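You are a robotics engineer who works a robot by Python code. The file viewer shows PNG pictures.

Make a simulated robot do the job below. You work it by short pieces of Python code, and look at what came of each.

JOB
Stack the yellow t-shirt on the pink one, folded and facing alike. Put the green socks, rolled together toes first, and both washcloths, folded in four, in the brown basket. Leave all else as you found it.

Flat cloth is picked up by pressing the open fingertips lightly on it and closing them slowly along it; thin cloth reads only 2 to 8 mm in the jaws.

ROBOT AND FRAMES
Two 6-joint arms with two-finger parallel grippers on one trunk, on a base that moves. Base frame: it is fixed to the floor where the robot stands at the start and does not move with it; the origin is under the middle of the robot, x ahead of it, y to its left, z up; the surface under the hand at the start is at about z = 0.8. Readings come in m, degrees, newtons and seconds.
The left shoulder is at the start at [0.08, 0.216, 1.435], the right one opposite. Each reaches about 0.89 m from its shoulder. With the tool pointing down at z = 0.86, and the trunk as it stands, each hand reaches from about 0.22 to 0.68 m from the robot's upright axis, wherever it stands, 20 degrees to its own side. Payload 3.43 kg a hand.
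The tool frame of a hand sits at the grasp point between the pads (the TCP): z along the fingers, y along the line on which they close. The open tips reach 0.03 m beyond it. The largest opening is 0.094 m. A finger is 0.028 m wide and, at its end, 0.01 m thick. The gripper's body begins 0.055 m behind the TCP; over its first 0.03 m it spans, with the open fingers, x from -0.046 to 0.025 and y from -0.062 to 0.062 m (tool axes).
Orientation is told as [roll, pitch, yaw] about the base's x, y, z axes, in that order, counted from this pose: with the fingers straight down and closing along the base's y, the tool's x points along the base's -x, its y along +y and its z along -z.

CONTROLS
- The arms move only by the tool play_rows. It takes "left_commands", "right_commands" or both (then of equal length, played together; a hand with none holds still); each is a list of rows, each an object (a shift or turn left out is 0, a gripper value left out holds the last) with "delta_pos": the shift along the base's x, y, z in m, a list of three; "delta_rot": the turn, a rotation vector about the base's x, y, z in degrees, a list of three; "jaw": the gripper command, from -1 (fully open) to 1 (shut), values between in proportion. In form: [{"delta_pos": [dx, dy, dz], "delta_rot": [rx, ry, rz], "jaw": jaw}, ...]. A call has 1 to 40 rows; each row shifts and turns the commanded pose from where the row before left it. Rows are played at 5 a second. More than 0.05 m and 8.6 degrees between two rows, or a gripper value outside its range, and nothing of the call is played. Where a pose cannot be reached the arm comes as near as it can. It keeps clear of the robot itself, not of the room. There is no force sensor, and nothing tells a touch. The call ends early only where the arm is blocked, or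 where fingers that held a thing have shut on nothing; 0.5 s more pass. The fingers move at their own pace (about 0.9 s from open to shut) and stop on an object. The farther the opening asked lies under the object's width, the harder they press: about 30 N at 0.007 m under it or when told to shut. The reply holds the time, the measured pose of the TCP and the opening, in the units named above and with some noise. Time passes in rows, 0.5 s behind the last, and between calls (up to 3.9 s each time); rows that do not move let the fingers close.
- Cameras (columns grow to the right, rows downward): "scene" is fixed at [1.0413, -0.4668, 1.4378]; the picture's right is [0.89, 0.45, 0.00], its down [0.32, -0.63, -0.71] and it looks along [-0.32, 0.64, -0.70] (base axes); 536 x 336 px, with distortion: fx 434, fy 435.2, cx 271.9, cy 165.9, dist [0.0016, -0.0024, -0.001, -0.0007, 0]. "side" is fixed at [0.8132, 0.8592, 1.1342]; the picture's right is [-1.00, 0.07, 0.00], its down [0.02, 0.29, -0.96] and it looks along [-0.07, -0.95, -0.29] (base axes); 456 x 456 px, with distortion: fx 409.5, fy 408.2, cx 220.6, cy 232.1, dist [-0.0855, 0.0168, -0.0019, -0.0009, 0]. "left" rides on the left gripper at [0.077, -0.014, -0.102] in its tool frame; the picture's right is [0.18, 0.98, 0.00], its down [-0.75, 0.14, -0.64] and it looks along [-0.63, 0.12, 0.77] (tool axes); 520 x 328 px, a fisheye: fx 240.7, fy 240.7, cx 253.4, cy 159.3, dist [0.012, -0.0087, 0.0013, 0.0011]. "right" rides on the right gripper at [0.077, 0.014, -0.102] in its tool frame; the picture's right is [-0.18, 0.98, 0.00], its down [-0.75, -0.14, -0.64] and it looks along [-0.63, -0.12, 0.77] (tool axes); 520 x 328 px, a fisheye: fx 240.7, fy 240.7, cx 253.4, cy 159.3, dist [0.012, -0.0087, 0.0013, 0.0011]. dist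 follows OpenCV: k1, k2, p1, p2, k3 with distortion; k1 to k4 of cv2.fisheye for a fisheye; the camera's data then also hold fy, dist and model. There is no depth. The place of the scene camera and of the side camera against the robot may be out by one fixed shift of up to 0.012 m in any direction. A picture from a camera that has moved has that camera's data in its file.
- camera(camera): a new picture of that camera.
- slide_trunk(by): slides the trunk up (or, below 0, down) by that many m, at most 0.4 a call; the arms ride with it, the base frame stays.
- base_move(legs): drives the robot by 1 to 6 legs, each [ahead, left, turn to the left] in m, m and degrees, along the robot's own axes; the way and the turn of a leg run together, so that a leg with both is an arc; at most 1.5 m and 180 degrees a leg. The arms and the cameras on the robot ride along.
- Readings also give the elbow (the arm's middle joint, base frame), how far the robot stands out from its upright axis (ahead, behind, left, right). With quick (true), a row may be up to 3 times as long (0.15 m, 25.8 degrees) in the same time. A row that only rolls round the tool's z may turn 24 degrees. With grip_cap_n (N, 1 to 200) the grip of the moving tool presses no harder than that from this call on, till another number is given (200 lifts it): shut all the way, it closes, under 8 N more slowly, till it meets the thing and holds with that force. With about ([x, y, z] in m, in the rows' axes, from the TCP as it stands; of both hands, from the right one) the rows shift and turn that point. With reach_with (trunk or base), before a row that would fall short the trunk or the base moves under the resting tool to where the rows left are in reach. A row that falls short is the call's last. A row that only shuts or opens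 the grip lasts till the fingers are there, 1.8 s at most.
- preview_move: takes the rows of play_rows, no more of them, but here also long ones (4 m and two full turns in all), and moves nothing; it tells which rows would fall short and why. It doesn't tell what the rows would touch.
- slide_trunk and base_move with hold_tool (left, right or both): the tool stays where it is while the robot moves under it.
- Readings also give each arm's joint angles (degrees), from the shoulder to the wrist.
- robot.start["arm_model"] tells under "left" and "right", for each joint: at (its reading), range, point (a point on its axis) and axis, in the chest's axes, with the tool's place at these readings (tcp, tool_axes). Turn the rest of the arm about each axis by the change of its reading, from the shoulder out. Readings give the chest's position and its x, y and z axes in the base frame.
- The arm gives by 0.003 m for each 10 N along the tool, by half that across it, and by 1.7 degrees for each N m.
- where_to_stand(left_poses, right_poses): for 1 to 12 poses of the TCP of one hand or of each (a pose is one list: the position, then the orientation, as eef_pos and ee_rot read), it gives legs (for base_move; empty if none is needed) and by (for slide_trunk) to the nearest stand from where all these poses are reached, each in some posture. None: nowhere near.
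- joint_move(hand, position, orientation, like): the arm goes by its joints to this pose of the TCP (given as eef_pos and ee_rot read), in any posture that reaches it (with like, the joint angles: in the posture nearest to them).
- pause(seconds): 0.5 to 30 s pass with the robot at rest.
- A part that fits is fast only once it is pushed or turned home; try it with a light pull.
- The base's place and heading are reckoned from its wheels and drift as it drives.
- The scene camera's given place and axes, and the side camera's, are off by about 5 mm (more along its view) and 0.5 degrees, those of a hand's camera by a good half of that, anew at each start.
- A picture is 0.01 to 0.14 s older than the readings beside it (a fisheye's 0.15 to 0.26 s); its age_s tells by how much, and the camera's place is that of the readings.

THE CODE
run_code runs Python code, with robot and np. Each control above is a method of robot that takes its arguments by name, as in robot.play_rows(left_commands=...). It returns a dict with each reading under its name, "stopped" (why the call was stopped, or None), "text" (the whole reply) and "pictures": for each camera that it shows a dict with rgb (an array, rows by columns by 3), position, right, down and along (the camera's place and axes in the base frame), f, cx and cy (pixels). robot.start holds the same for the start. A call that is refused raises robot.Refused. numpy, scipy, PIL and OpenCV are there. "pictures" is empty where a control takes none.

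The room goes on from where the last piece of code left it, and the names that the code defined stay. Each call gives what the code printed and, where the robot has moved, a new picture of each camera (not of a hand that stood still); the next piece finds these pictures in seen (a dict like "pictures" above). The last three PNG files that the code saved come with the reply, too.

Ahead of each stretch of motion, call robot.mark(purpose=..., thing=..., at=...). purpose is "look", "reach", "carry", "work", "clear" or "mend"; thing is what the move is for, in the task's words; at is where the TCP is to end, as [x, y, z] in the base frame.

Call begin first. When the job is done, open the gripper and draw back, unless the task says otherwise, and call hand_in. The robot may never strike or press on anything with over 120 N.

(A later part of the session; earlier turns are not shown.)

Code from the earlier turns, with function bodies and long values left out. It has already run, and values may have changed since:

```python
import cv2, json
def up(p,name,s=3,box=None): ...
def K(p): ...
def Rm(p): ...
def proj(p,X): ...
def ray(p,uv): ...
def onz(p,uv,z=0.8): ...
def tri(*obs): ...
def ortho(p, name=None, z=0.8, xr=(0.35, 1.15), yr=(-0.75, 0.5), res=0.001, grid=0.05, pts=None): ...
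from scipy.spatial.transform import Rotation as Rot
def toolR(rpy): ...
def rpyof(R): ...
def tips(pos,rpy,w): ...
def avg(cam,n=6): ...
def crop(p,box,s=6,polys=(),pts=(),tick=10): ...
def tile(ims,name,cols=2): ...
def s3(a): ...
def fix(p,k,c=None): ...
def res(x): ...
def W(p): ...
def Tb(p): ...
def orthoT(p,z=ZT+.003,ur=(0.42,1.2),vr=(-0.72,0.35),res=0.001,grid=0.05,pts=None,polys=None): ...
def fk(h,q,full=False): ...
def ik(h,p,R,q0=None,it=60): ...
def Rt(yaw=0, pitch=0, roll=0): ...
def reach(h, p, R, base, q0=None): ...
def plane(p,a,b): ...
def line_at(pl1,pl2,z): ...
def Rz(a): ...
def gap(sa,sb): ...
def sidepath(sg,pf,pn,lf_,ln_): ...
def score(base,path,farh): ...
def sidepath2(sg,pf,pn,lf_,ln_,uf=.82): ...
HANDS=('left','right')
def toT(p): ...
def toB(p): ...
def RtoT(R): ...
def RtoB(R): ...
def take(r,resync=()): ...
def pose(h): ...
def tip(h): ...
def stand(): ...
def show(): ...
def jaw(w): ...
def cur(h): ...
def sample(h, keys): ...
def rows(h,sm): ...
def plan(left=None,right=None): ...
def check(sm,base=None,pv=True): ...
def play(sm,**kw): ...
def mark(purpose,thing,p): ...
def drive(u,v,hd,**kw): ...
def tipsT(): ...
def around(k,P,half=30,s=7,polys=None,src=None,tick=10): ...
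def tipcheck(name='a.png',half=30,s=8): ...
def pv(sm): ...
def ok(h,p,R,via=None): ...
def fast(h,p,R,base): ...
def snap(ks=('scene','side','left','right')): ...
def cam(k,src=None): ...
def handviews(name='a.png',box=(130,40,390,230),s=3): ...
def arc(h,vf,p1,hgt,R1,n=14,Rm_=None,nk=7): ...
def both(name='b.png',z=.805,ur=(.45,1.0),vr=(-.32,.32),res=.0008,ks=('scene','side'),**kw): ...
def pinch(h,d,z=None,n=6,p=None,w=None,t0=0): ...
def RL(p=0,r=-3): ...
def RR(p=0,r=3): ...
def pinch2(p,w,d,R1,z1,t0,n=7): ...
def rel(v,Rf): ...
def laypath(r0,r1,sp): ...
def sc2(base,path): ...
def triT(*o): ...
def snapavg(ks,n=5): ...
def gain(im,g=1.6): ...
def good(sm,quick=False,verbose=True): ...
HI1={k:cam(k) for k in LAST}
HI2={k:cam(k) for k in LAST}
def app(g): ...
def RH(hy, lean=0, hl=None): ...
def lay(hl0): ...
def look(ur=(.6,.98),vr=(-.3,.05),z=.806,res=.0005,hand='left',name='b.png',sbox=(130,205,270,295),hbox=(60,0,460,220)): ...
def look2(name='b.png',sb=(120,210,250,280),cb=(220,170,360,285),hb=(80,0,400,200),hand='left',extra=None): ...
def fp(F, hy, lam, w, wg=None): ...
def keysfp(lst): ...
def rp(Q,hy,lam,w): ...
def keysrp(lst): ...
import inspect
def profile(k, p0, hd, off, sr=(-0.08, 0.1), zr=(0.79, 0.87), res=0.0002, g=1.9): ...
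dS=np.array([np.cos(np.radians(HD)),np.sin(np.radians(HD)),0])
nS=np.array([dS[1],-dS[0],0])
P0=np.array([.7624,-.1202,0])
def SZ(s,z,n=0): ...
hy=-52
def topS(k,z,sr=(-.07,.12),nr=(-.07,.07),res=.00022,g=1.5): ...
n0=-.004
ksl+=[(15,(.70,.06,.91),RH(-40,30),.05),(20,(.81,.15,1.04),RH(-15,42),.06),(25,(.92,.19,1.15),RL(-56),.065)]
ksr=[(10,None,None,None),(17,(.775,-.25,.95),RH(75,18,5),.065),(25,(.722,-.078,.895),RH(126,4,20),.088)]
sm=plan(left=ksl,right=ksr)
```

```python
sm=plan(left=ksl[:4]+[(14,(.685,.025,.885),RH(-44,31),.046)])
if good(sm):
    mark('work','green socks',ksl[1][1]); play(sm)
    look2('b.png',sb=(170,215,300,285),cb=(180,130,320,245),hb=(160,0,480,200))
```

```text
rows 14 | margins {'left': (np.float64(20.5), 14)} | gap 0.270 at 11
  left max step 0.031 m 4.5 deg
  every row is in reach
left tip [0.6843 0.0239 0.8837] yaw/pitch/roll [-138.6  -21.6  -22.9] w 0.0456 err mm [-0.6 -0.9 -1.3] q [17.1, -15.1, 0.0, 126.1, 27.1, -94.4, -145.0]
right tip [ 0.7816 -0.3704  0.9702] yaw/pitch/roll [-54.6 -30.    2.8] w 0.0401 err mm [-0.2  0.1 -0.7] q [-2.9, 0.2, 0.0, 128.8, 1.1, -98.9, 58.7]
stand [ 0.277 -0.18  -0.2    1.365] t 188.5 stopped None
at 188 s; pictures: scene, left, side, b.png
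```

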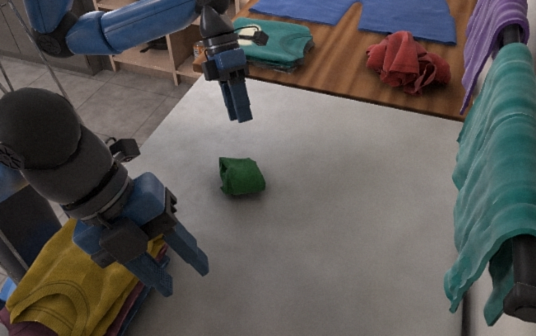

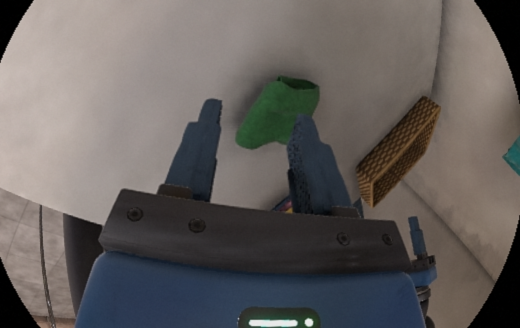

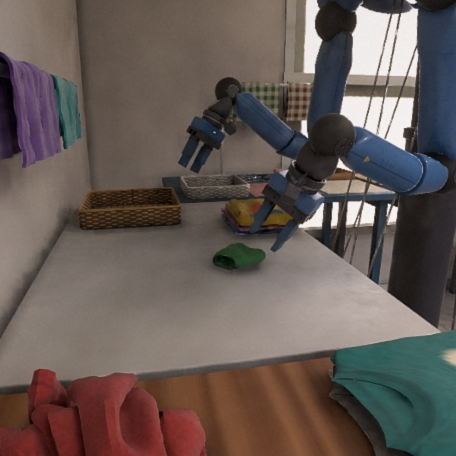

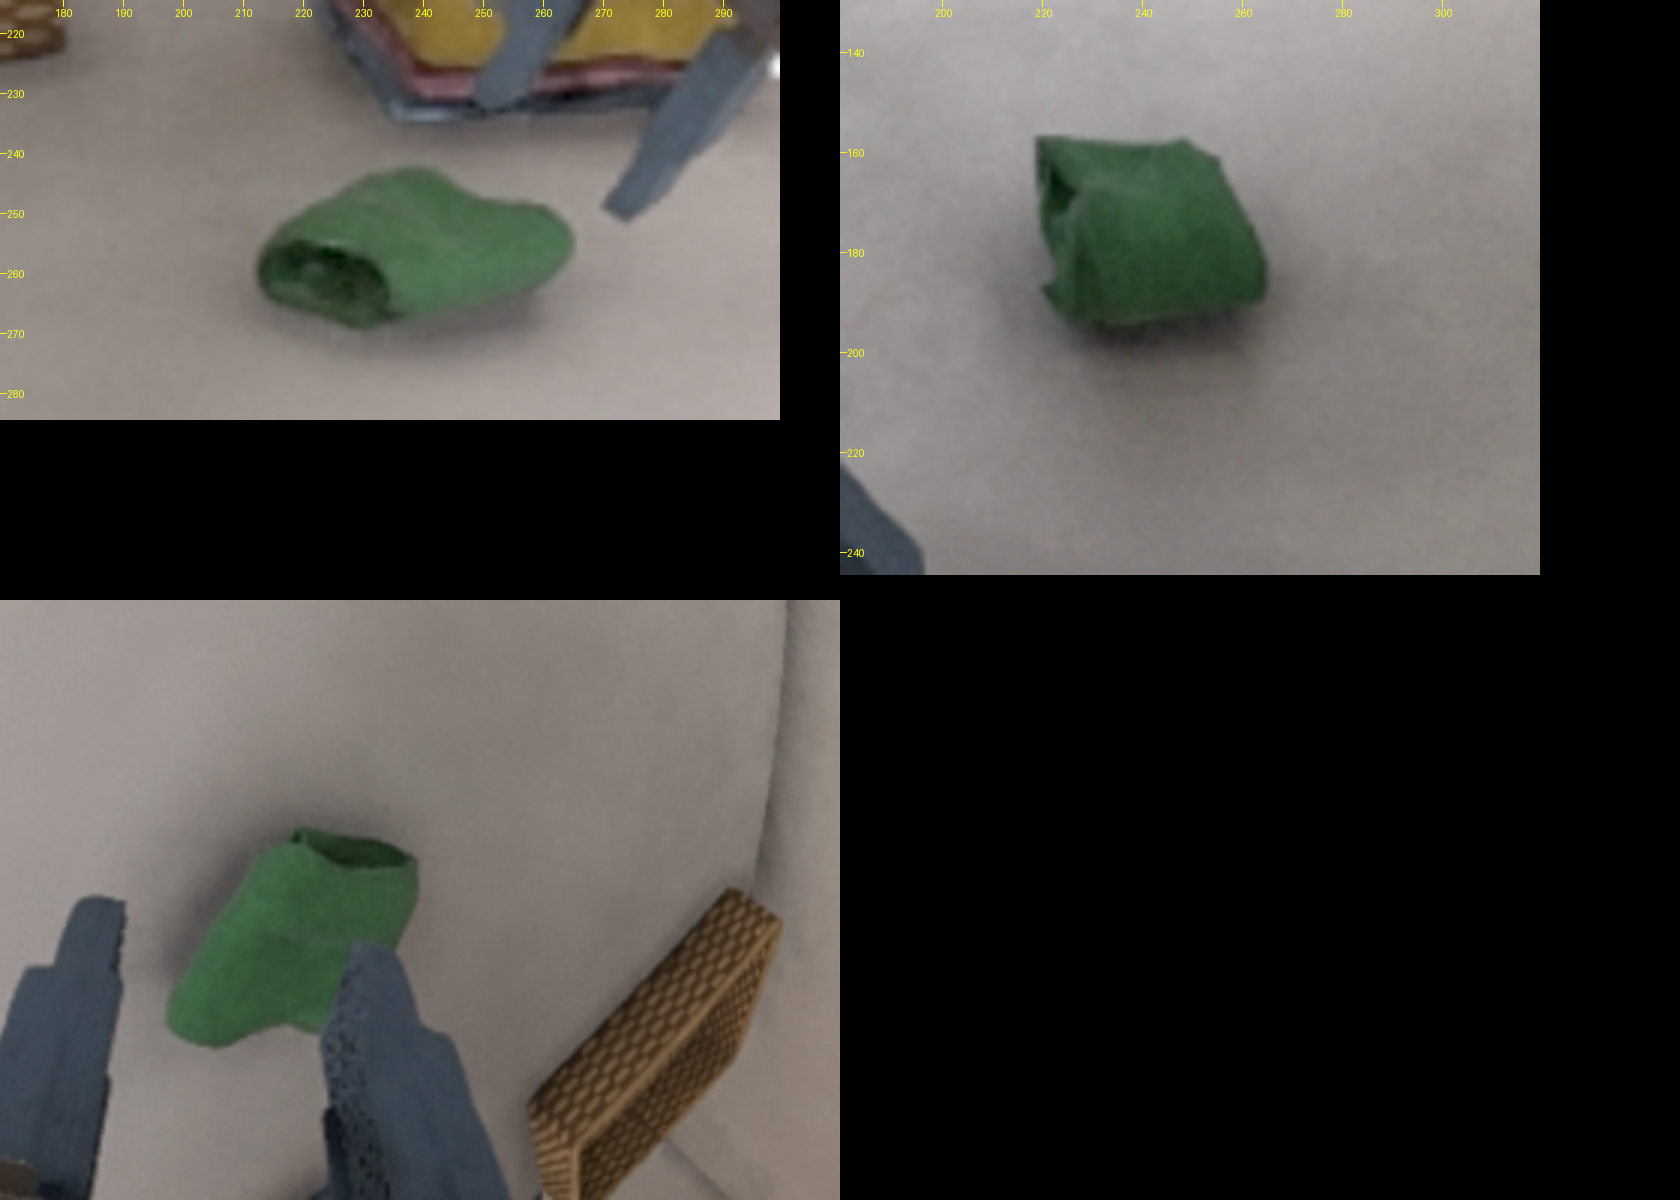

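```python
for px in [(219,157),(249,158),(255,161),(265,187),(226,194),(220,187)]:
    q=Tb(onz(cam('scene'),px,.815)); print(px,q.round(3),'s,n',round((q-P0)@dS,3),round((q-P0)@nS,3))
ksl=[(5,(.76,.11,.985),RH(-26,38),.055),(11,(.87,.175,1.10),RH(-8,50),.06),(15,(.92,.19,1.15),RL(-56),.065)]
ksr=[(7,(.775,-.25,.95),RH(75,20,5),.065),(15,(.722,-.072,.89),RH(126,6,20),.088)]
sm=plan(left=ksl,right=ksr)
if good(sm):
    mark('reach','green socks',ksr[-1][1]); play(sm)
    snapavg(('left','right','side','scene'),4)
    tile([topS('right',.805,sr=(-.01,.18)),topS('right',.82,sr=(-.01,.18))],'b.png')
```

```text
(219, 157) [ 0.653 -0.025  0.815] s,n 0.143 -0.028
(249, 158) [ 0.711 -0.007  0.815] s,n 0.121 0.029
(255, 161) [ 0.726 -0.011  0.815] s,n 0.108 0.038
(265, 187) [ 0.77  -0.071  0.815] s,n 0.034 0.036
(226, 194) [ 0.707 -0.112  0.815] s,n 0.041 -0.039
(220, 187) [ 0.689 -0.1    0.815] s,n 0.061 -0.046
rows 15 | margins {'left': (np.float64(13.7), 5), 'right': (np.float64(6.5), 11)} | gap 0.136 at 15
  left max step 0.030 m 3.9 deg
  right max step 0.028 m 6.6 deg
  every row is in reach
left tip [0.9199 0.1891 1.1493] yaw/pitch/roll [-90.  -56.1  -3. ] w 0.0646 err mm [-0.2 -0.9 -0.8] q [23.7, 23.9, 0.0, 119.2, 21.1, -89.7, -101.4]
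right tip [ 0.7215 -0.0717  0.8893] yaw/pitch/roll [36.2 -5.3  1.9] w 0.0881 err mm [-0.3  0.4 -0.6] q [-42.8, 20.0, 0.0, 92.3, -2.3, -107.1, 5.7]
stand [ 0.277 -0.18  -0.2    1.365] t 193.0 stopped None
at 193 s; pictures: scene, right, left, side, b.png
```

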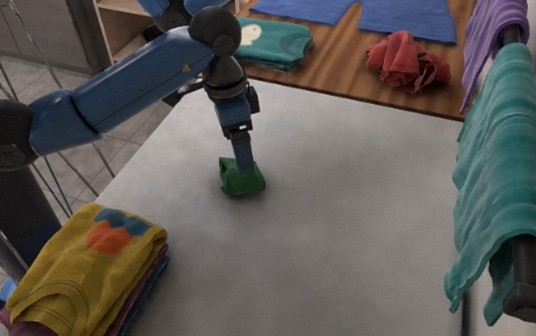

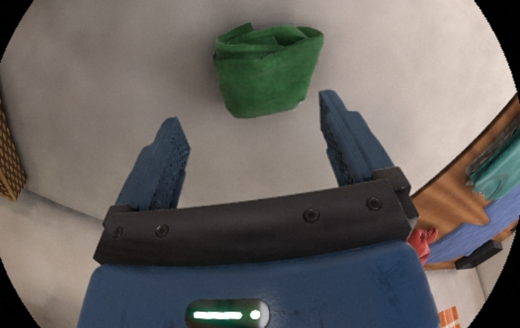

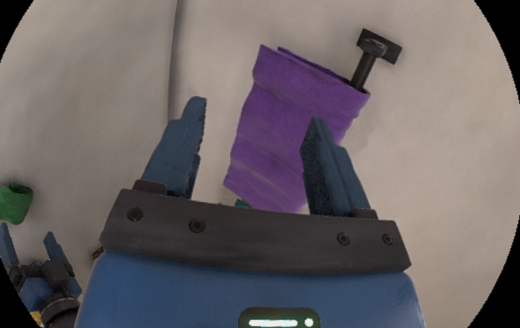

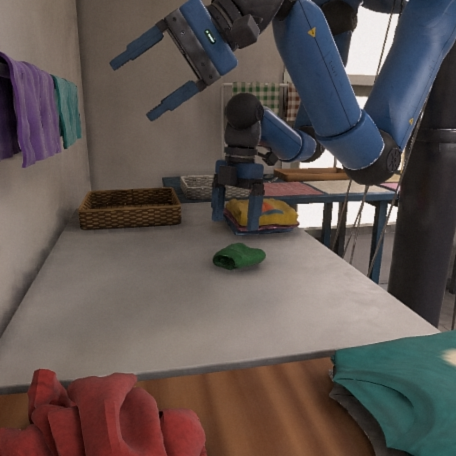

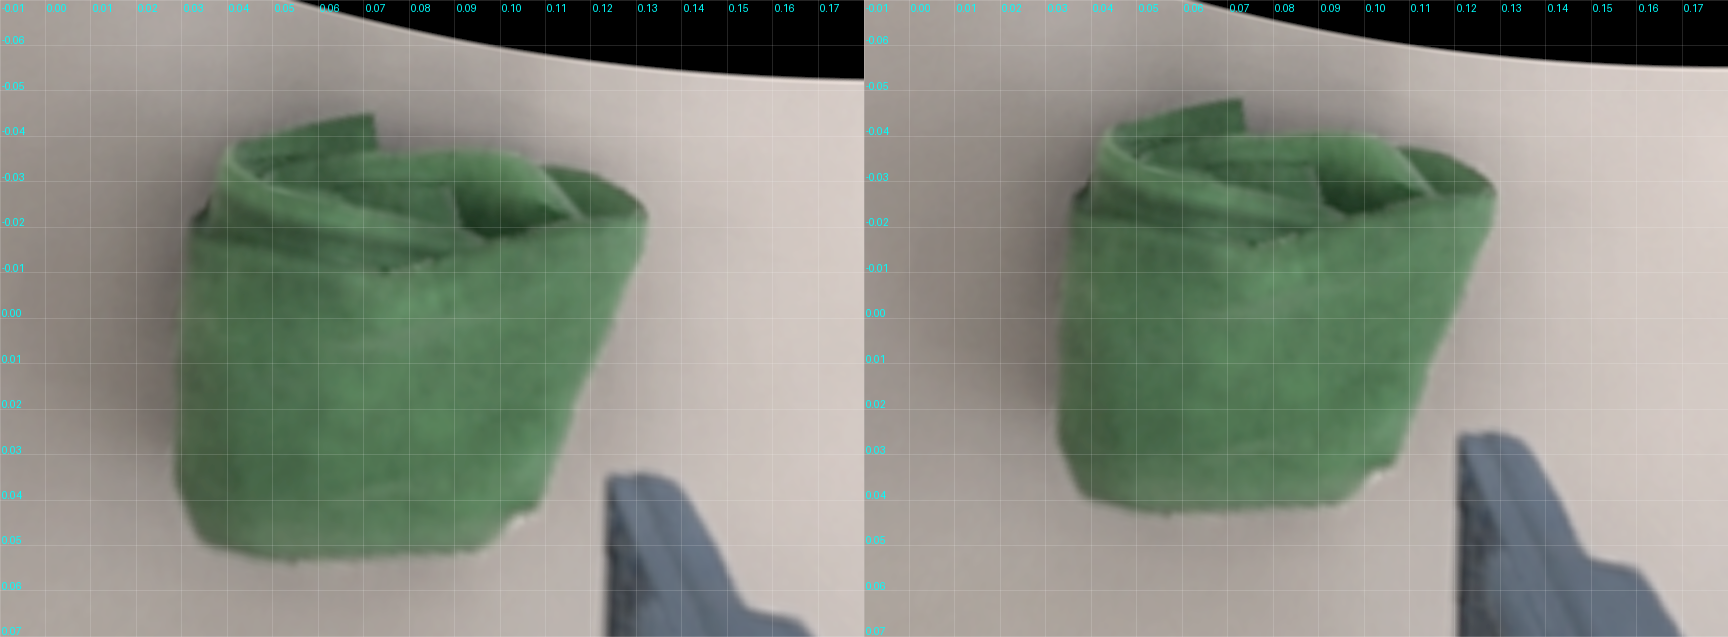

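```python
c=SZ(.0765,.8025,.001); Rg=RH(119,2,29)
ks=[(3,c+[0,0,.045],Rg,.094),(7,c,Rg,.094),(8,c,Rg,.094),(16,c+[0,0,.001],Rg,.030),(18,None,None,.012),(20,None,None,.012)]
sm=plan(right=ks)
if good(sm):
    mark('reach','green socks',c); play(sm,grip_cap_n=8)
    look2('b.png',sb=(170,205,300,285),cb=(180,120,320,235),hb=(110,0,430,200),hand='right')
```

```text
rows 20 | margins {'right': (np.float64(9.9), 1)} | gap 0.131 at 2
  right max step 0.016 m 2.7 deg
  every row is in reach
left tip [0.9197 0.1889 1.1495] yaw/pitch/roll [-90.  -56.1  -3. ] w 0.0646 err mm [-0.3 -1.1 -0.6] q [23.7, 23.9, 0.0, 119.2, 21.1, -89.7, -101.4]
right tip [ 0.7155 -0.0587  0.8035] yaw/pitch/roll [28.9 -1.8  0.7] w 0.0248 err mm [-0.6  0.7  0. ] q [-43.6, 21.2, 0.0, 75.1, -0.7, -94.5, 14.5]
stand [ 0.277 -0.18  -0.2    1.365] t 201.4 stopped None
at 201 s; pictures: scene, right, side, b.png
```

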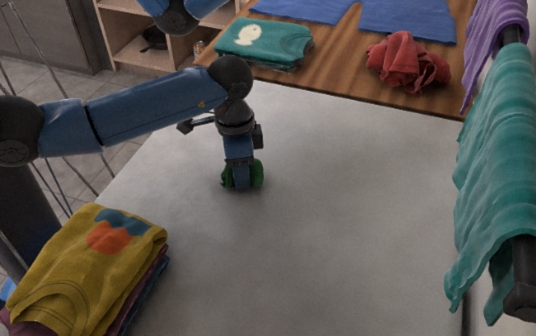

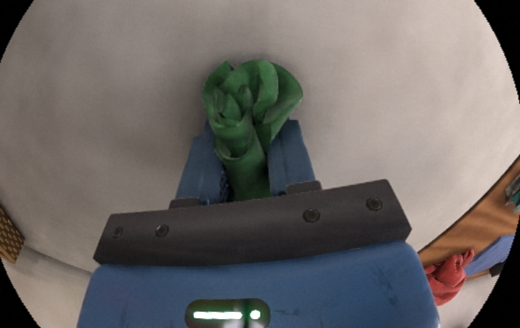

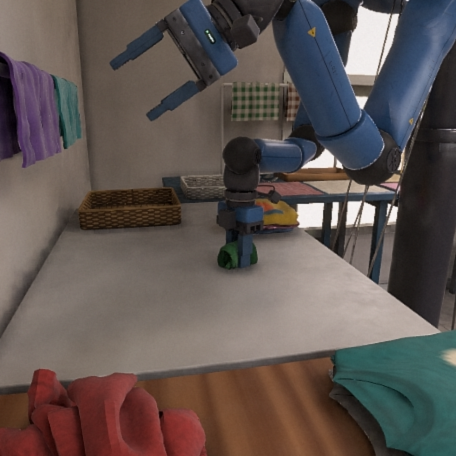

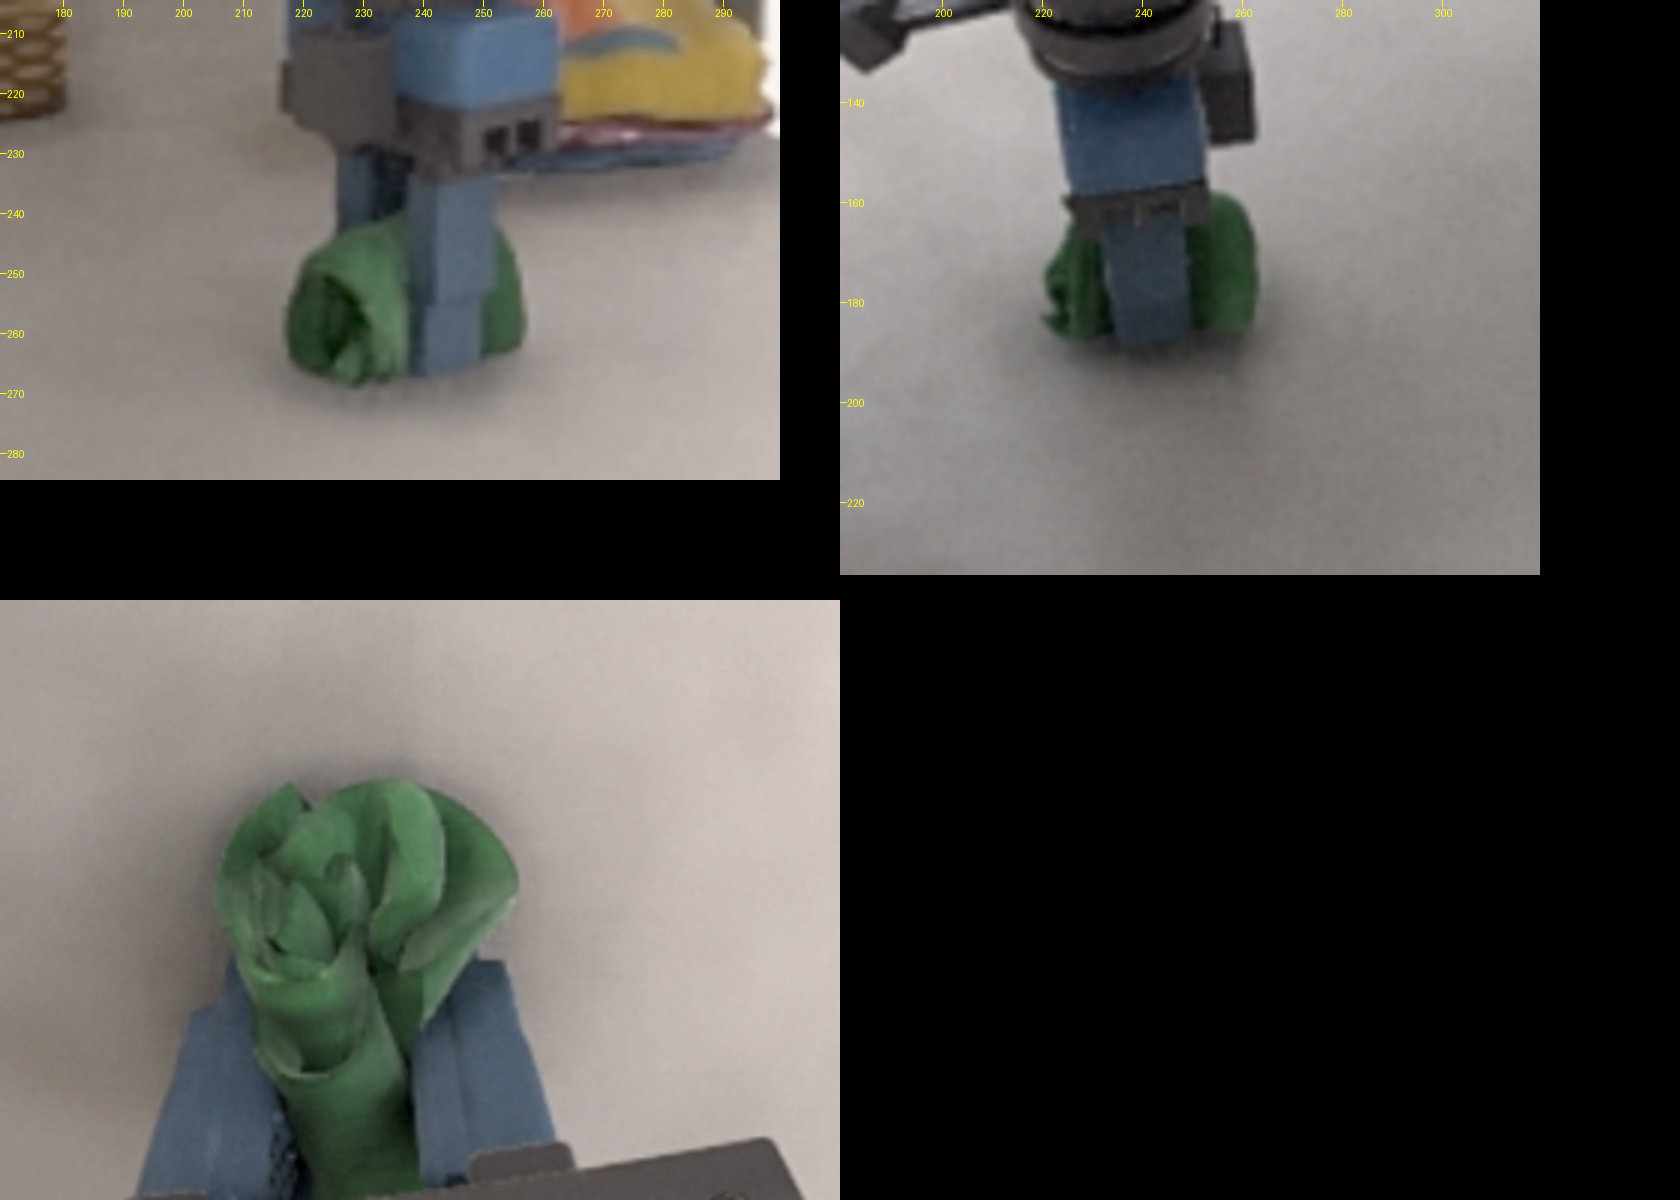

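```python
ks=[(4,(.722,-.075,.862),RH(117,4,20),None),(10,(.79,-.26,.905),RH(105,5,5),None),(16,(.866,-.47,.90),RH(92,3,0),None),(19,(.872,-.503,.875),RH(90,2,0),None)]
sm=plan(right=ks)
if good(sm):
    mark('carry','green socks',(.872,-.503,.812)); play(sm)
    snapavg(('right','side'),4); HB1=cam('right')
    tile([gain(crop(cam('right'),(0,0,520,260),2,tick=20),1.3),gain(crop(cam('side'),(70,130,230,240),5,tick=10),1.3)],'b.png')
```

```text
rows 19 | margins {'right': (np.float64(2.7), 10)} | gap 0.138 at 1
  right max step 0.044 m 2.2 deg
  every row is in reach
left tip [0.9199 0.1888 1.1495] yaw/pitch/roll [-90.  -56.1  -3. ] w 0.0646 err mm [-0.1 -1.2 -0.6] q [23.7, 23.9, 0.0, 119.2, 21.1, -89.7, -101.4]
right tip [ 0.8717 -0.5026  0.8739] yaw/pitch/roll [ 0.3 -1.9  0. ] w 0.0231 err mm [-0.3  0.4 -1.1] q [11.8, 27.9, 0.0, 77.2, 0.4, -103.2, -12.1]
stand [ 0.277 -0.18  -0.2    1.365] t 205.7 stopped None
at 206 s; pictures: scene, right, side
```

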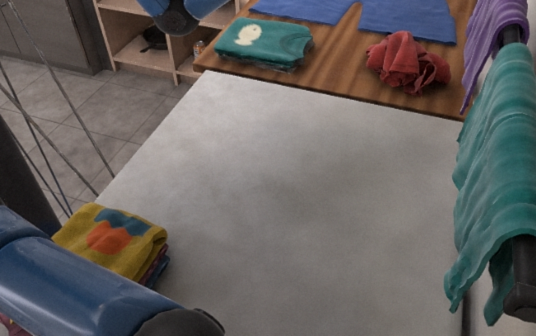

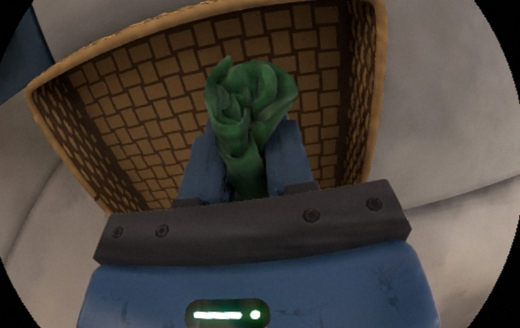

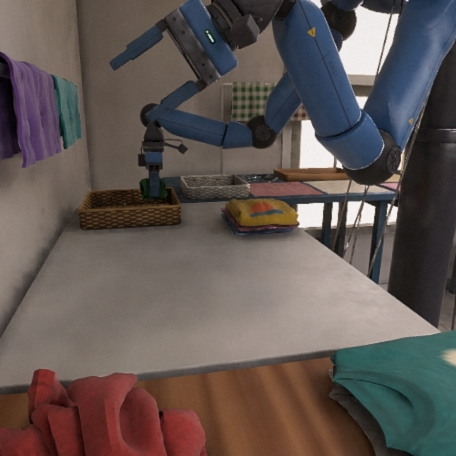

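```python
rim=[(.807,-.416),(1.083,-.416),(1.083,-.686),(.807,-.686)]
tile([gain(orthoT(HB1,z=z,ur=(.78,1.12),vr=(-.72,-.38),res=.0004,grid=.02,polys=[rim]),1.5) for z in(.805,.857)],'b.png')
```

```text
at 206 s; pictures: b.png
```

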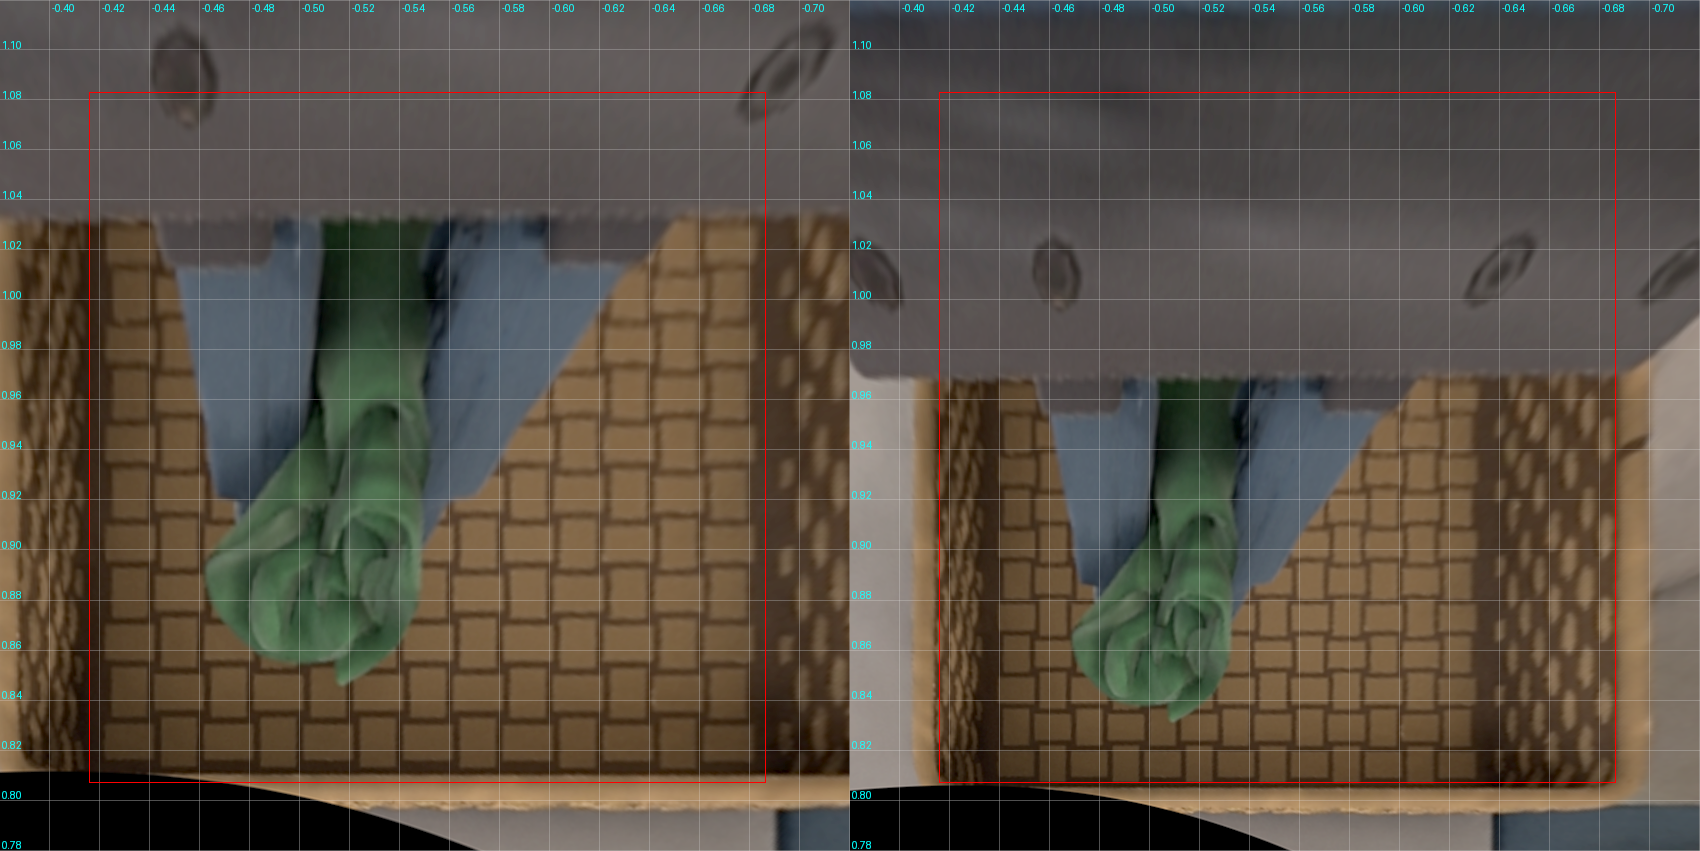

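```python
c=np.array([.862,-.493,.8105])
sm=plan(right=[(3,c+[.002,-.002,.03],RH(90,1,0),None),(6,c,RH(90,0,0),None)])
if good(sm):
    play(sm)
    mark('clear','green socks',c+[0,0,.08])
    sm=plan(right=[(1,c,None,.028),(7,c,None,.08),(11,c+[.002,0,.06],RH(90,2,0),.08),(14,c+[.008,.015,.11],RH(96,8,0),.075)])
    if good(sm): play(sm,grip_cap_n=200)
    snapavg(('right','side'),4); HB2=cam('right')
    tile([gain(crop(cam('right'),(150,0,400,180),4,tick=20),1.5),gain(orthoT(HB2,z=.82,ur=(.78,1.0),vr=(-.62,-.38),res=.0003,grid=.02),1.5)],'b.png')
```

```text
rows 6 | margins {'right': (np.float64(13.2), 1)} | gap 0.311 at 1
  right max step 0.013 m 0.3 deg
  every row is in reach
left tip [0.9196 0.1888 1.1496] yaw/pitch/roll [-90.2 -56.1  -3.1] w 0.0646 err mm [-0.4 -1.1 -0.5] q [23.7, 23.9, 0.0, 119.2, 21.1, -89.7, -101.4]
right tip [ 0.8617 -0.4924  0.8111] yaw/pitch/roll [ 0.2 -0.  -0.1] w 0.0231 err mm [-0.3  0.6  0.6] q [10.7, 26.5, 0.0, 68.1, -0.1, -94.6, -11.0]
stand [ 0.277 -0.18  -0.2    1.365] t 207.2 stopped None
rows 14 | margins {'right': (np.float64(7.7), 14)} | gap 0.311 at 1
  right max step 0.020 m 2.8 deg
  every row is in reach
left tip [0.9197 0.1889 1.1496] yaw/pitch/roll [-90.  -56.1  -3. ] w 0.0646 err mm [-0.3 -1.1 -0.5] q [23.7, 23.9, 0.0, 119.2, 21.1, -89.7, -101.4]
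right tip [ 0.87   -0.478   0.9197] yaw/pitch/roll [ 6.1 -8.  -0. ] w 0.0738 err mm [-0.   0.  -0.8] q [9.6, 24.6, 0.0, 90.5, 1.4, -107.2, -15.4]
stand [ 0.277 -0.18  -0.2    1.365] t 211.2 stopped None
at 211 s; pictures: scene, right, side, b.png
```

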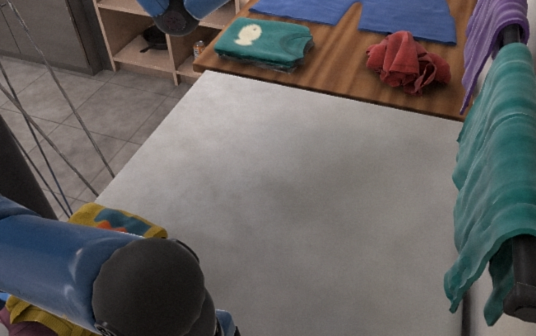

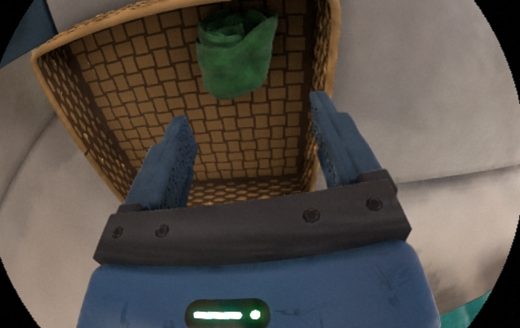

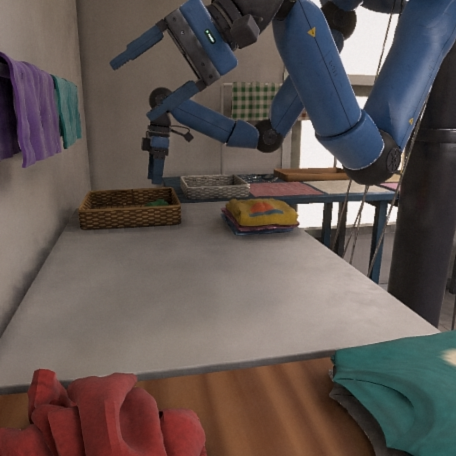

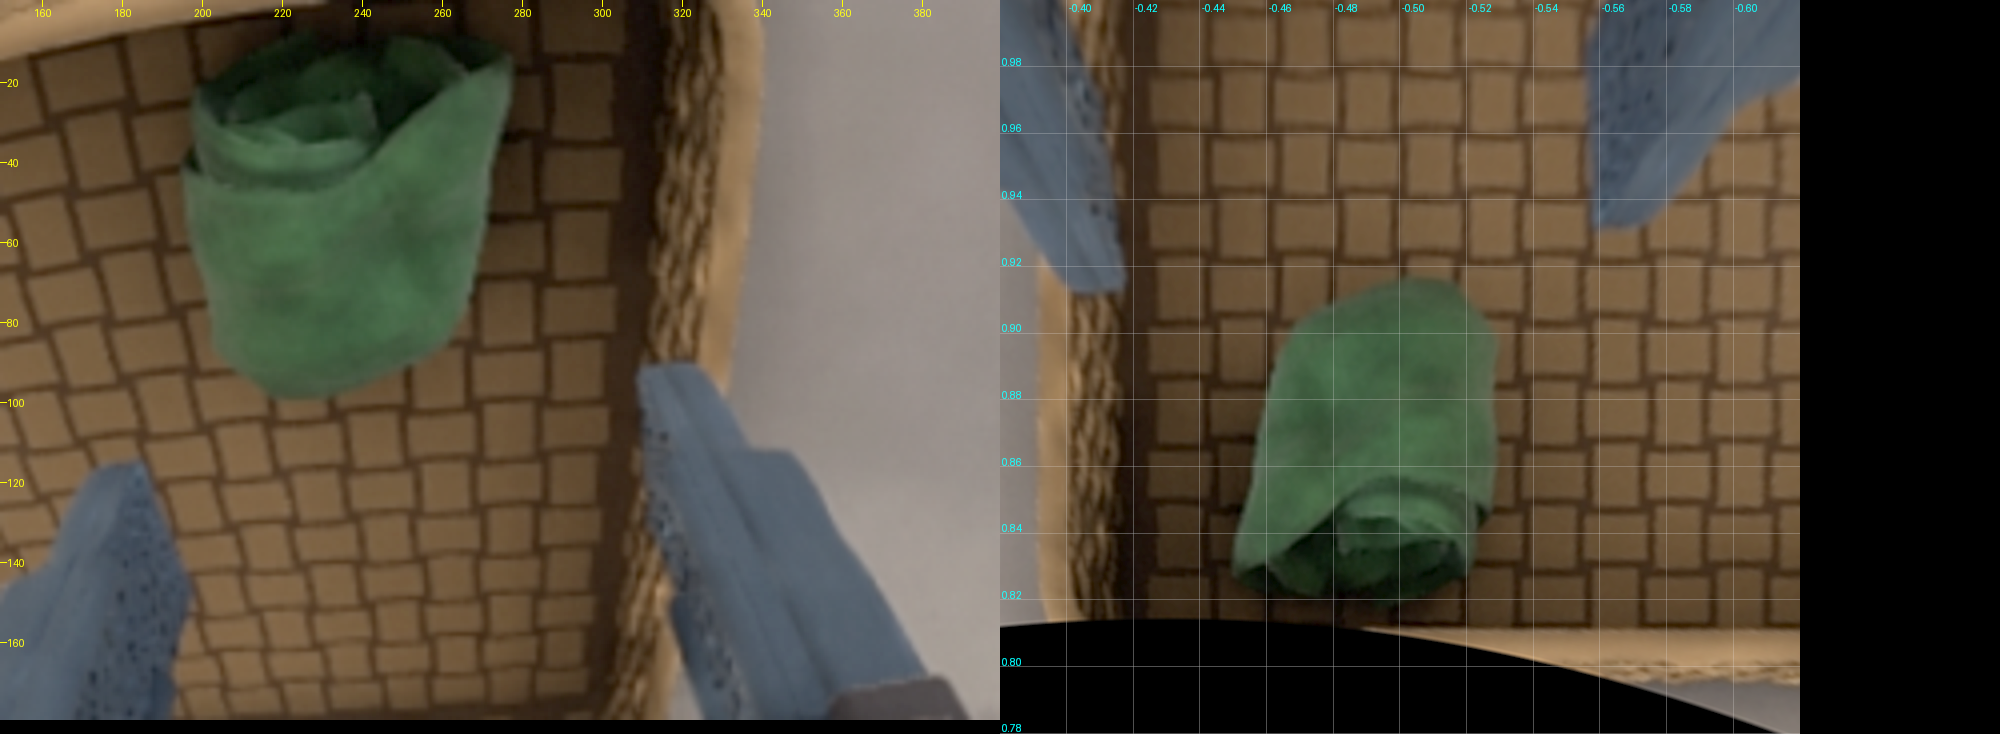

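```python
def og(p,z,ur,vr,res=.0005):
    return np.array(orthoT(p,z=z,ur=ur,vr=vr,res=res,grid=0).convert('L'),float)
for z in np.arange(.798,.818,.002):
    a=og(HB1,z,(.83,.93),(-.67,-.58)); b=og(HB2,z,(.83,.93),(-.67,-.58))
    a-=cv2.GaussianBlur(a,(0,0),12); b-=cv2.GaussianBlur(b,(0,0),12); print(round(z,3),round(np.corrcoef(a.ravel(),b.ravel())[0,1],3),end=' | ')
snapavg(('left','scene','side'),6); HL1=cam('left'); SC1=cam('scene'); SD1=cam('side'); print(Tb(HL1['position']))
tile([gain(crop(HL1,(245,15,415,135),7,tick=10),1.6),gain(crop(HL1,(210,120,380,240),7,tick=10),1.6)],'b.png')
```

```text
0.798 0.941 | 0.8 0.946 | 0.802 0.951 | 0.804 0.953 | 0.806 0.953 | 0.808 0.951 | 0.81 0.943 | 0.812 0.933 | 0.814 0.917 | 0.816 0.906 | [0.80320708 0.27103981 1.20358428]
at 211 s; pictures: none, as the robot has not moved
```

View /workdir/runs/start0/b.png

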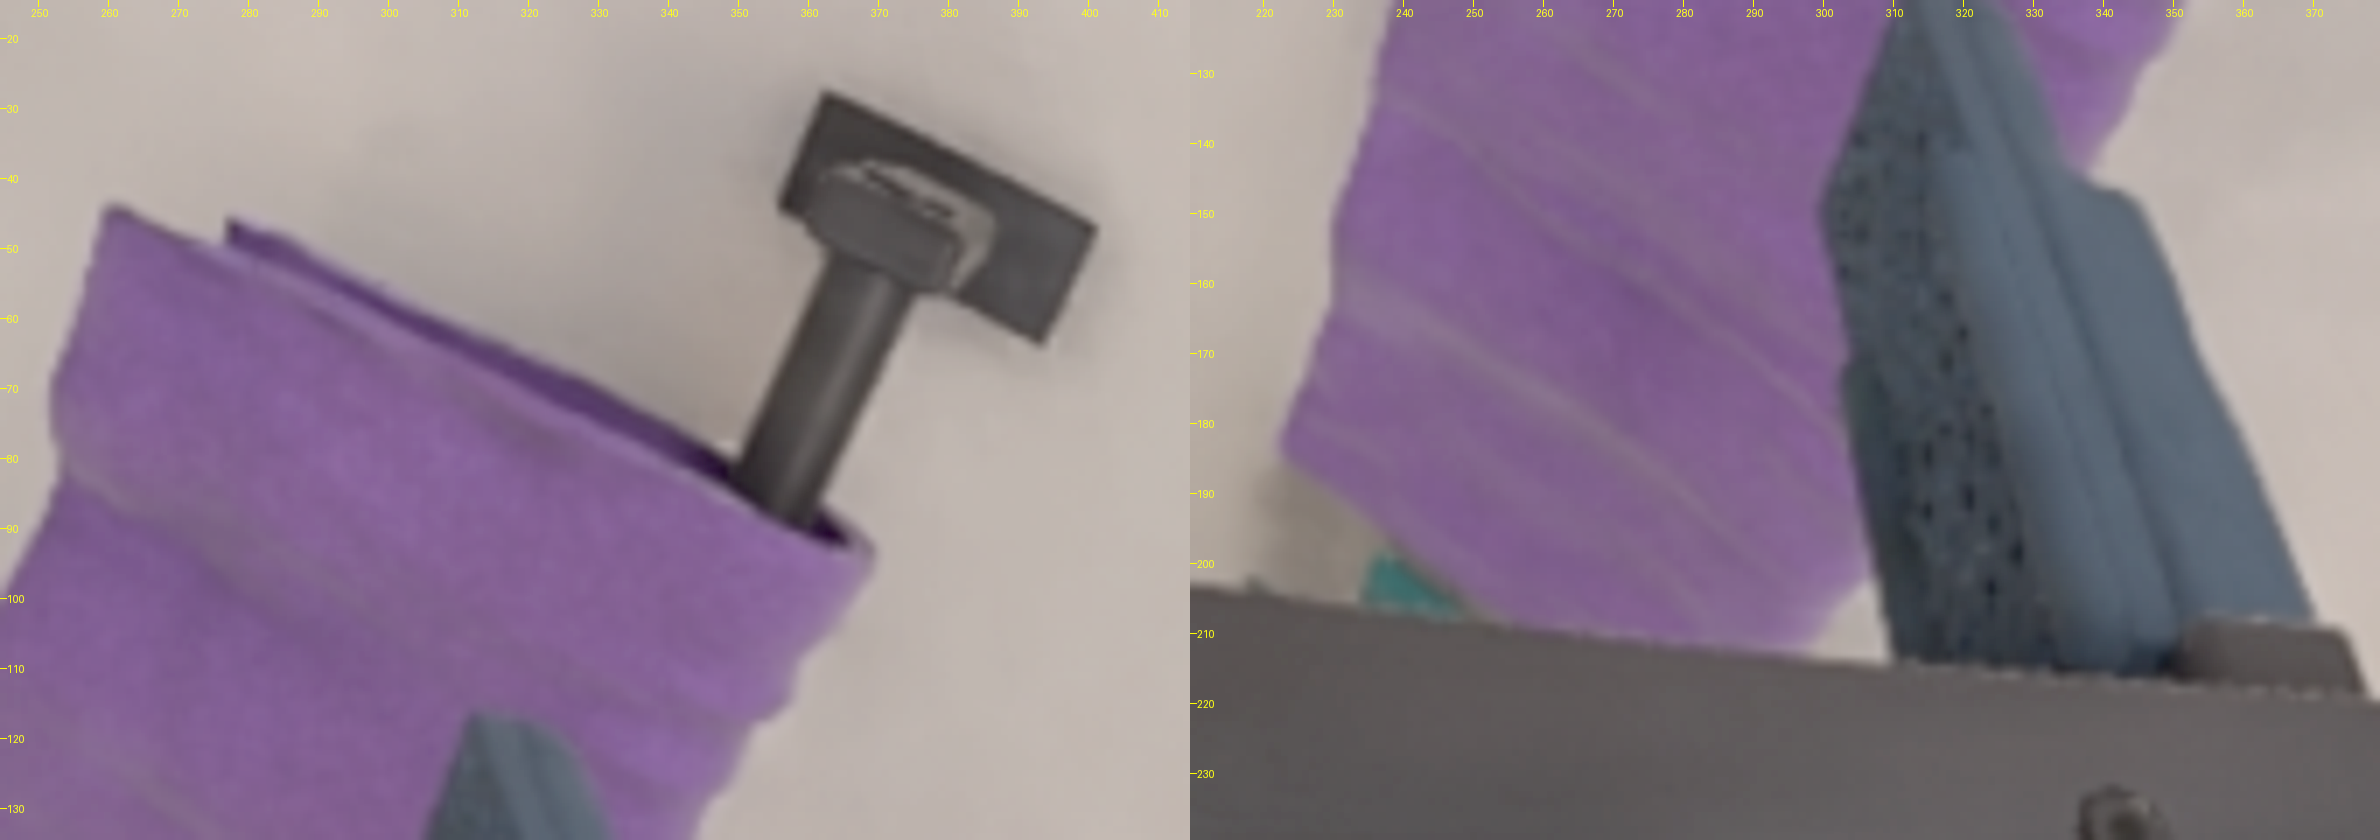

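```python
from scipy.optimize import least_squares
def rayT(p,uv): return Tb(np.array(p['position'])),Tb(ray(p,uv))
obs=[(HL1,(362.3,50.5)),(HL1,(375.3,56.5)),(HL1,(349.3,81)),(HL1,(361,87)),(SC1,(502.5,35)),(SC1,(519.5,35)),(SC1,(512,250)),(SC1,(513,275)),(SD1,(2,61.5)),(SD1,(2,76.5))]
def dist(x,p,uv):
    o,d=rayT(p,uv); a=np.array([x[0],0,x[1]]); e=np.array([x[3],1,0]); n=np.cross(d,e); return abs((o-a)@n)/np.linalg.norm(n)-x[2]
r=least_squares(lambda x:[dist(x,*o) for o in obs],[1.075,1.175,.008,0]); print(r.x.round(4),r.fun.round(4)); RAIL=r.x
def onv(p,uv,v): o,d=rayT(p,uv); return o+d*(v-o[1])/d[1]
def onu(p,uv,u): o,d=rayT(p,uv); return o+d*(u-o[0])/d[0]
print('front-left',triT((HL1,(260,44)),(SD1,(23,167)),(HI2['left'],(416,185))))
print('back-left',onu(HL1,(277.5,46),1.085).round(3),onu(HL1,(277.5,46),1.095).round(3))
print('top-left',onu(HL1,(369,93),RAIL[0]).round(3))
for px in [(358,108),(356,115),(345,129),(351,124),(338,142),(306,202),(298,212)]: print(px,onu(HL1,px,RAIL[0]).round(3))
print('back-right',triT((HI1['right'],(410,190)),(HI2['right'],(494,123))))
print('front-right',triT((HL1,(222.5,183)),(SC1,(460.5,113.5)),(SD1,(60.5,151.5))))
print('purple right edge in v=-0.062 plane:',[onv(SC1,px,-.062).round(3) for px in[(478,75),(490,48),(496,32),(503,24),(515,21),(524,25),(527,33),(526,44)]])
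print('teal right edge in v=-0.365:',[onv(SC1,px,-.365).round(3) for px in[(452,311),(470,283),(487,256),(500,238),(523,231),(535,233),(489,325)]])
print('teal front-left',triT((SD1,(65,148)),(HL1,(236,199))),triT((SD1,(65,148)),(HI2['right'],(468,115))),'front-right',triT((SD1,(80.5,137)),(SC1,(452,311))))
```

```text
[1.0756 1.1786 0.0081 0.0029] [-0.0003 -0.0006 -0.0008 -0.0006  0.0004  0.0005  0.      0.      0.0007
  0.0006]
front-left (array([1.06 , 0.198, 1.058]), [0.0006, 0.0005, 0.0007])
back-left [1.085 0.198 1.069] [1.095 0.196 1.064]
top-left [1.076 0.198 1.197]
(358, 108) [1.076 0.175 1.194]
(356, 115) [1.076 0.166 1.196]
(345, 129) [1.076 0.143 1.192]
(351, 124) [1.076 0.153 1.195]
(338, 142) [1.076 0.122 1.192]
(306, 202) [1.076 0.003 1.196]
(298, 212) [ 1.076 -0.027  1.194]
back-right (array([ 1.102, -0.061,  1.071]), [0.0009, 0.0009])
front-right (array([ 1.056, -0.055,  1.053]), [0.0004, 0.0003, 0.0004])
purple right edge in v=-0.062 plane: [array([ 1.058, -0.062,  1.12 ]), array([ 1.059, -0.062,  1.158]), array([ 1.059, -0.062,  1.179]), array([ 1.063, -0.062,  1.189]), array([ 1.074, -0.062,  1.195]), array([ 1.085, -0.062,  1.192]), array([ 1.091, -0.062,  1.183]), array([ 1.095, -0.062,  1.17 ])]
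teal right edge in v=-0.365: [array([ 1.06 , -0.365,  1.058]), array([ 1.06 , -0.365,  1.106]), array([ 1.061, -0.365,  1.146]), array([ 1.062, -0.365,  1.169]), array([ 1.072, -0.365,  1.182]), array([ 1.079, -0.365,  1.183]), array([ 1.093, -0.365,  1.053])]
teal front-left (array([ 1.058, -0.081,  1.07 ]), [0.0153, 0.0153]) (array([ 1.058, -0.117,  1.053]), [0.0004, 0.0004]) front-right (array([ 1.059, -0.366,  1.059]), [0.0003, 0.0003])
at 211 s; pictures: none, as the robot has not moved
```

```python
RU,RZ=1.076,1.1786
def RA(h,al,ro):
    # closing line square to the rail; fingers tilt al from the vertical toward +u and ro inward (about the closing line)
    R=Rt(-90,-al,0) if h=='left' else Rt(90,-al,0)
    Ra=Rot.from_rotvec(np.radians(ro)*R[:,1]).as_matrix()@R; Rb=Rot.from_rotvec(-np.radians(ro)*R[:,1]).as_matrix()@R
    want=-1 if h=='left' else 1
    return Ra if Ra[1,2]*want*ro>=0 else Rb
print(RA('right',30,15).round(2),RA('left',30,15).round(2))
for h,v in(('right',-.04),('left',.177),('right',-.347),('left',-.137)):
    print(h,v)
    for al in(15,20,25,30,35,40):
        print('  ',al,[ (ro,round(float(fast(h,np.array([RU,v,RZ])-.024*RA(h,al,ro)[:,2],RA(h,al,ro),stand())[0]),1)) for ro in(0,8,14,20,26)])
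```

```text
[[ 0.13 -0.87  0.48]
 [-0.97  0.    0.26]
 [-0.22 -0.5  -0.84]] [[ 0.13  0.87  0.48]
 [ 0.97  0.   -0.26]
 [-0.22  0.5  -0.84]]
right -0.04
   15 [(0, -33.7), (8, -26.6), (14, -22.1), (20, -18.2), (26, -15.1)]
   20 [(0, -25.2), (8, -18.1), (14, -13.6), (20, -9.9), (26, -7.1)]
   25 [(0, -17.0), (8, -9.8), (14, -5.4), (20, -1.9), (26, 0.6)]
   30 [(0, -9.3), (8, -2.0), (14, 2.4), (20, 5.8), (26, 8.0)]
   35 [(0, -2.0), (8, 5.4), (14, 9.7), (20, 12.9), (26, 14.9)]
   40 [(0, 4.7), (8, 12.2), (14, 16.5), (20, 19.5), (26, 21.2)]
left 0.177
   15 [(0, 4.3), (8, 0.4), (14, -3.2), (20, -7.4), (26, -12.1)]
   20 [(0, 13.8), (8, 9.7), (14, 5.7), (20, 1.1), (26, -4.0)]
   25 [(0, 18.4), (8, 18.6), (14, 14.4), (20, 9.4), (26, 3.8)]
   30 [(0, 20.0), (8, 20.1), (14, 20.5), (20, 17.3), (26, 11.2)]
   35 [(0, 22.5), (8, 22.4), (14, 22.5), (20, 22.9), (26, 18.1)]
   40 [(0, 25.7), (8, 25.4), (14, 25.3), (20, 25.4), (26, 24.5)]
right -0.347
   15 [(0, 10.2), (8, 10.8), (14, 10.4), (20, 9.3), (26, 7.5)]
   20 [(0, 14.8), (8, 15.0), (14, 15.6), (20, 16.5), (26, 16.1)]
   25 [(0, 15.8), (8, 16.2), (14, 16.8), (20, 17.7), (26, 18.7)]
   30 [(0, 17.9), (8, 18.2), (14, 18.8), (20, 19.7), (26, 20.7)]
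   35 [(0, 20.7), (8, 21.1), (14, 21.6), (20, 22.4), (26, 23.3)]
   40 [(0, 24.1), (8, 24.5), (14, 25.0), (20, 25.7), (26, 26.4)]
left -0.137
   15 [(0, 0.8), (8, 4.2), (14, 6.0), (20, 7.0), (26, 7.3)]
   20 [(0, 10.1), (8, 13.6), (14, 15.2), (20, 16.0), (26, 15.9)]
   25 [(0, 19.2), (8, 20.3), (14, 20.9), (20, 21.8), (26, 23.0)]
   30 [(0, 21.4), (8, 21.9), (14, 22.7), (20, 23.7), (26, 24.9)]
   35 [(0, 23.8), (8, 24.4), (14, 25.2), (20, 26.3), (26, 27.5)]
   40 [(0, 26.8), (8, 27.6), (14, 28.5), (20, 29.5), (26, 30.7)]
at 211 s; pictures: none, as the robot has not moved
```

```python
AL=34; RG={'left':RA('left',AL,0),'right':RA('right',AL,10)}; VG={'left':.177,'right':-.040}
def RP(h,d): return np.array([RU,VG[h],RZ])-d*RG[h][:,2]      # fingertips d short of the rail's axis
ksl=[(6,None,None,None),(13,(.975,.183,1.225),RL(-46,-1),.062),(19,RP('left',.06),RG['left'],.062)]
ksr=[(5,(.885,-.39,1.0),Rt(32,-24,2),.07),(12,(.945,-.19,1.16),Rt(72,-38,7),.062),(16,(1.005,-.08,1.228),RA('right',38,10),.062),(19,RP('right',.06),RG['right'],.062)]
sm=plan(left=ksl,right=ksr)
if good(sm):
    mark('reach','purple washcloth',RP('right',0)); play(sm)
    snapavg(('left','right','side','scene'),4)
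    railpts=lambda h:[W(np.array([[RU,VG[h]-.1,RZ],[RU,VG[h]-.05,RZ],[RU,VG[h],RZ],[RU,VG[h]+.05,RZ],[RU,VG[h]+.1,RZ]]))[i] for i in range(5)]
    tile([gain(crop(cam(h),(120,0,400,200),3,pts=railpts(h),tick=20),1.3) for h in HANDS]+[gain(crop(cam('side'),(0,0,140,180),4),1.3),gain(crop(cam('scene'),(396,0,536,180),4),1.3)],'b.png')
```

```text
rows 19 | margins {'left': (np.float64(9.0), 16), 'right': (np.float64(7.1), 9)} | gap 0.136 at 19
  left max step 0.019 m 2.0 deg
  right max step 0.041 m 6.0 deg
  every row is in reach
left tip [1.0426 0.175  1.2279] yaw/pitch/roll [-90.2 -34.3  -0.3] w 0.0615 err mm [ 0.1 -1.9 -0.5] q [14.4, 59.1, 0.0, 79.0, 8.6, -104.5, -99.8]
right tip [ 1.0431 -0.0505  1.227 ] yaw/pitch/roll [ 96.8 -33.5  12.1] w 0.0619 err mm [ 0.1 -0.1 -0.6] q [-28.8, 68.9, 0.0, 55.7, -6.5, -89.7, -66.4]
stand [ 0.278 -0.18  -0.2    1.365] t 215.5 stopped None
at 216 s; pictures: scene, right, left, side, b.png
```

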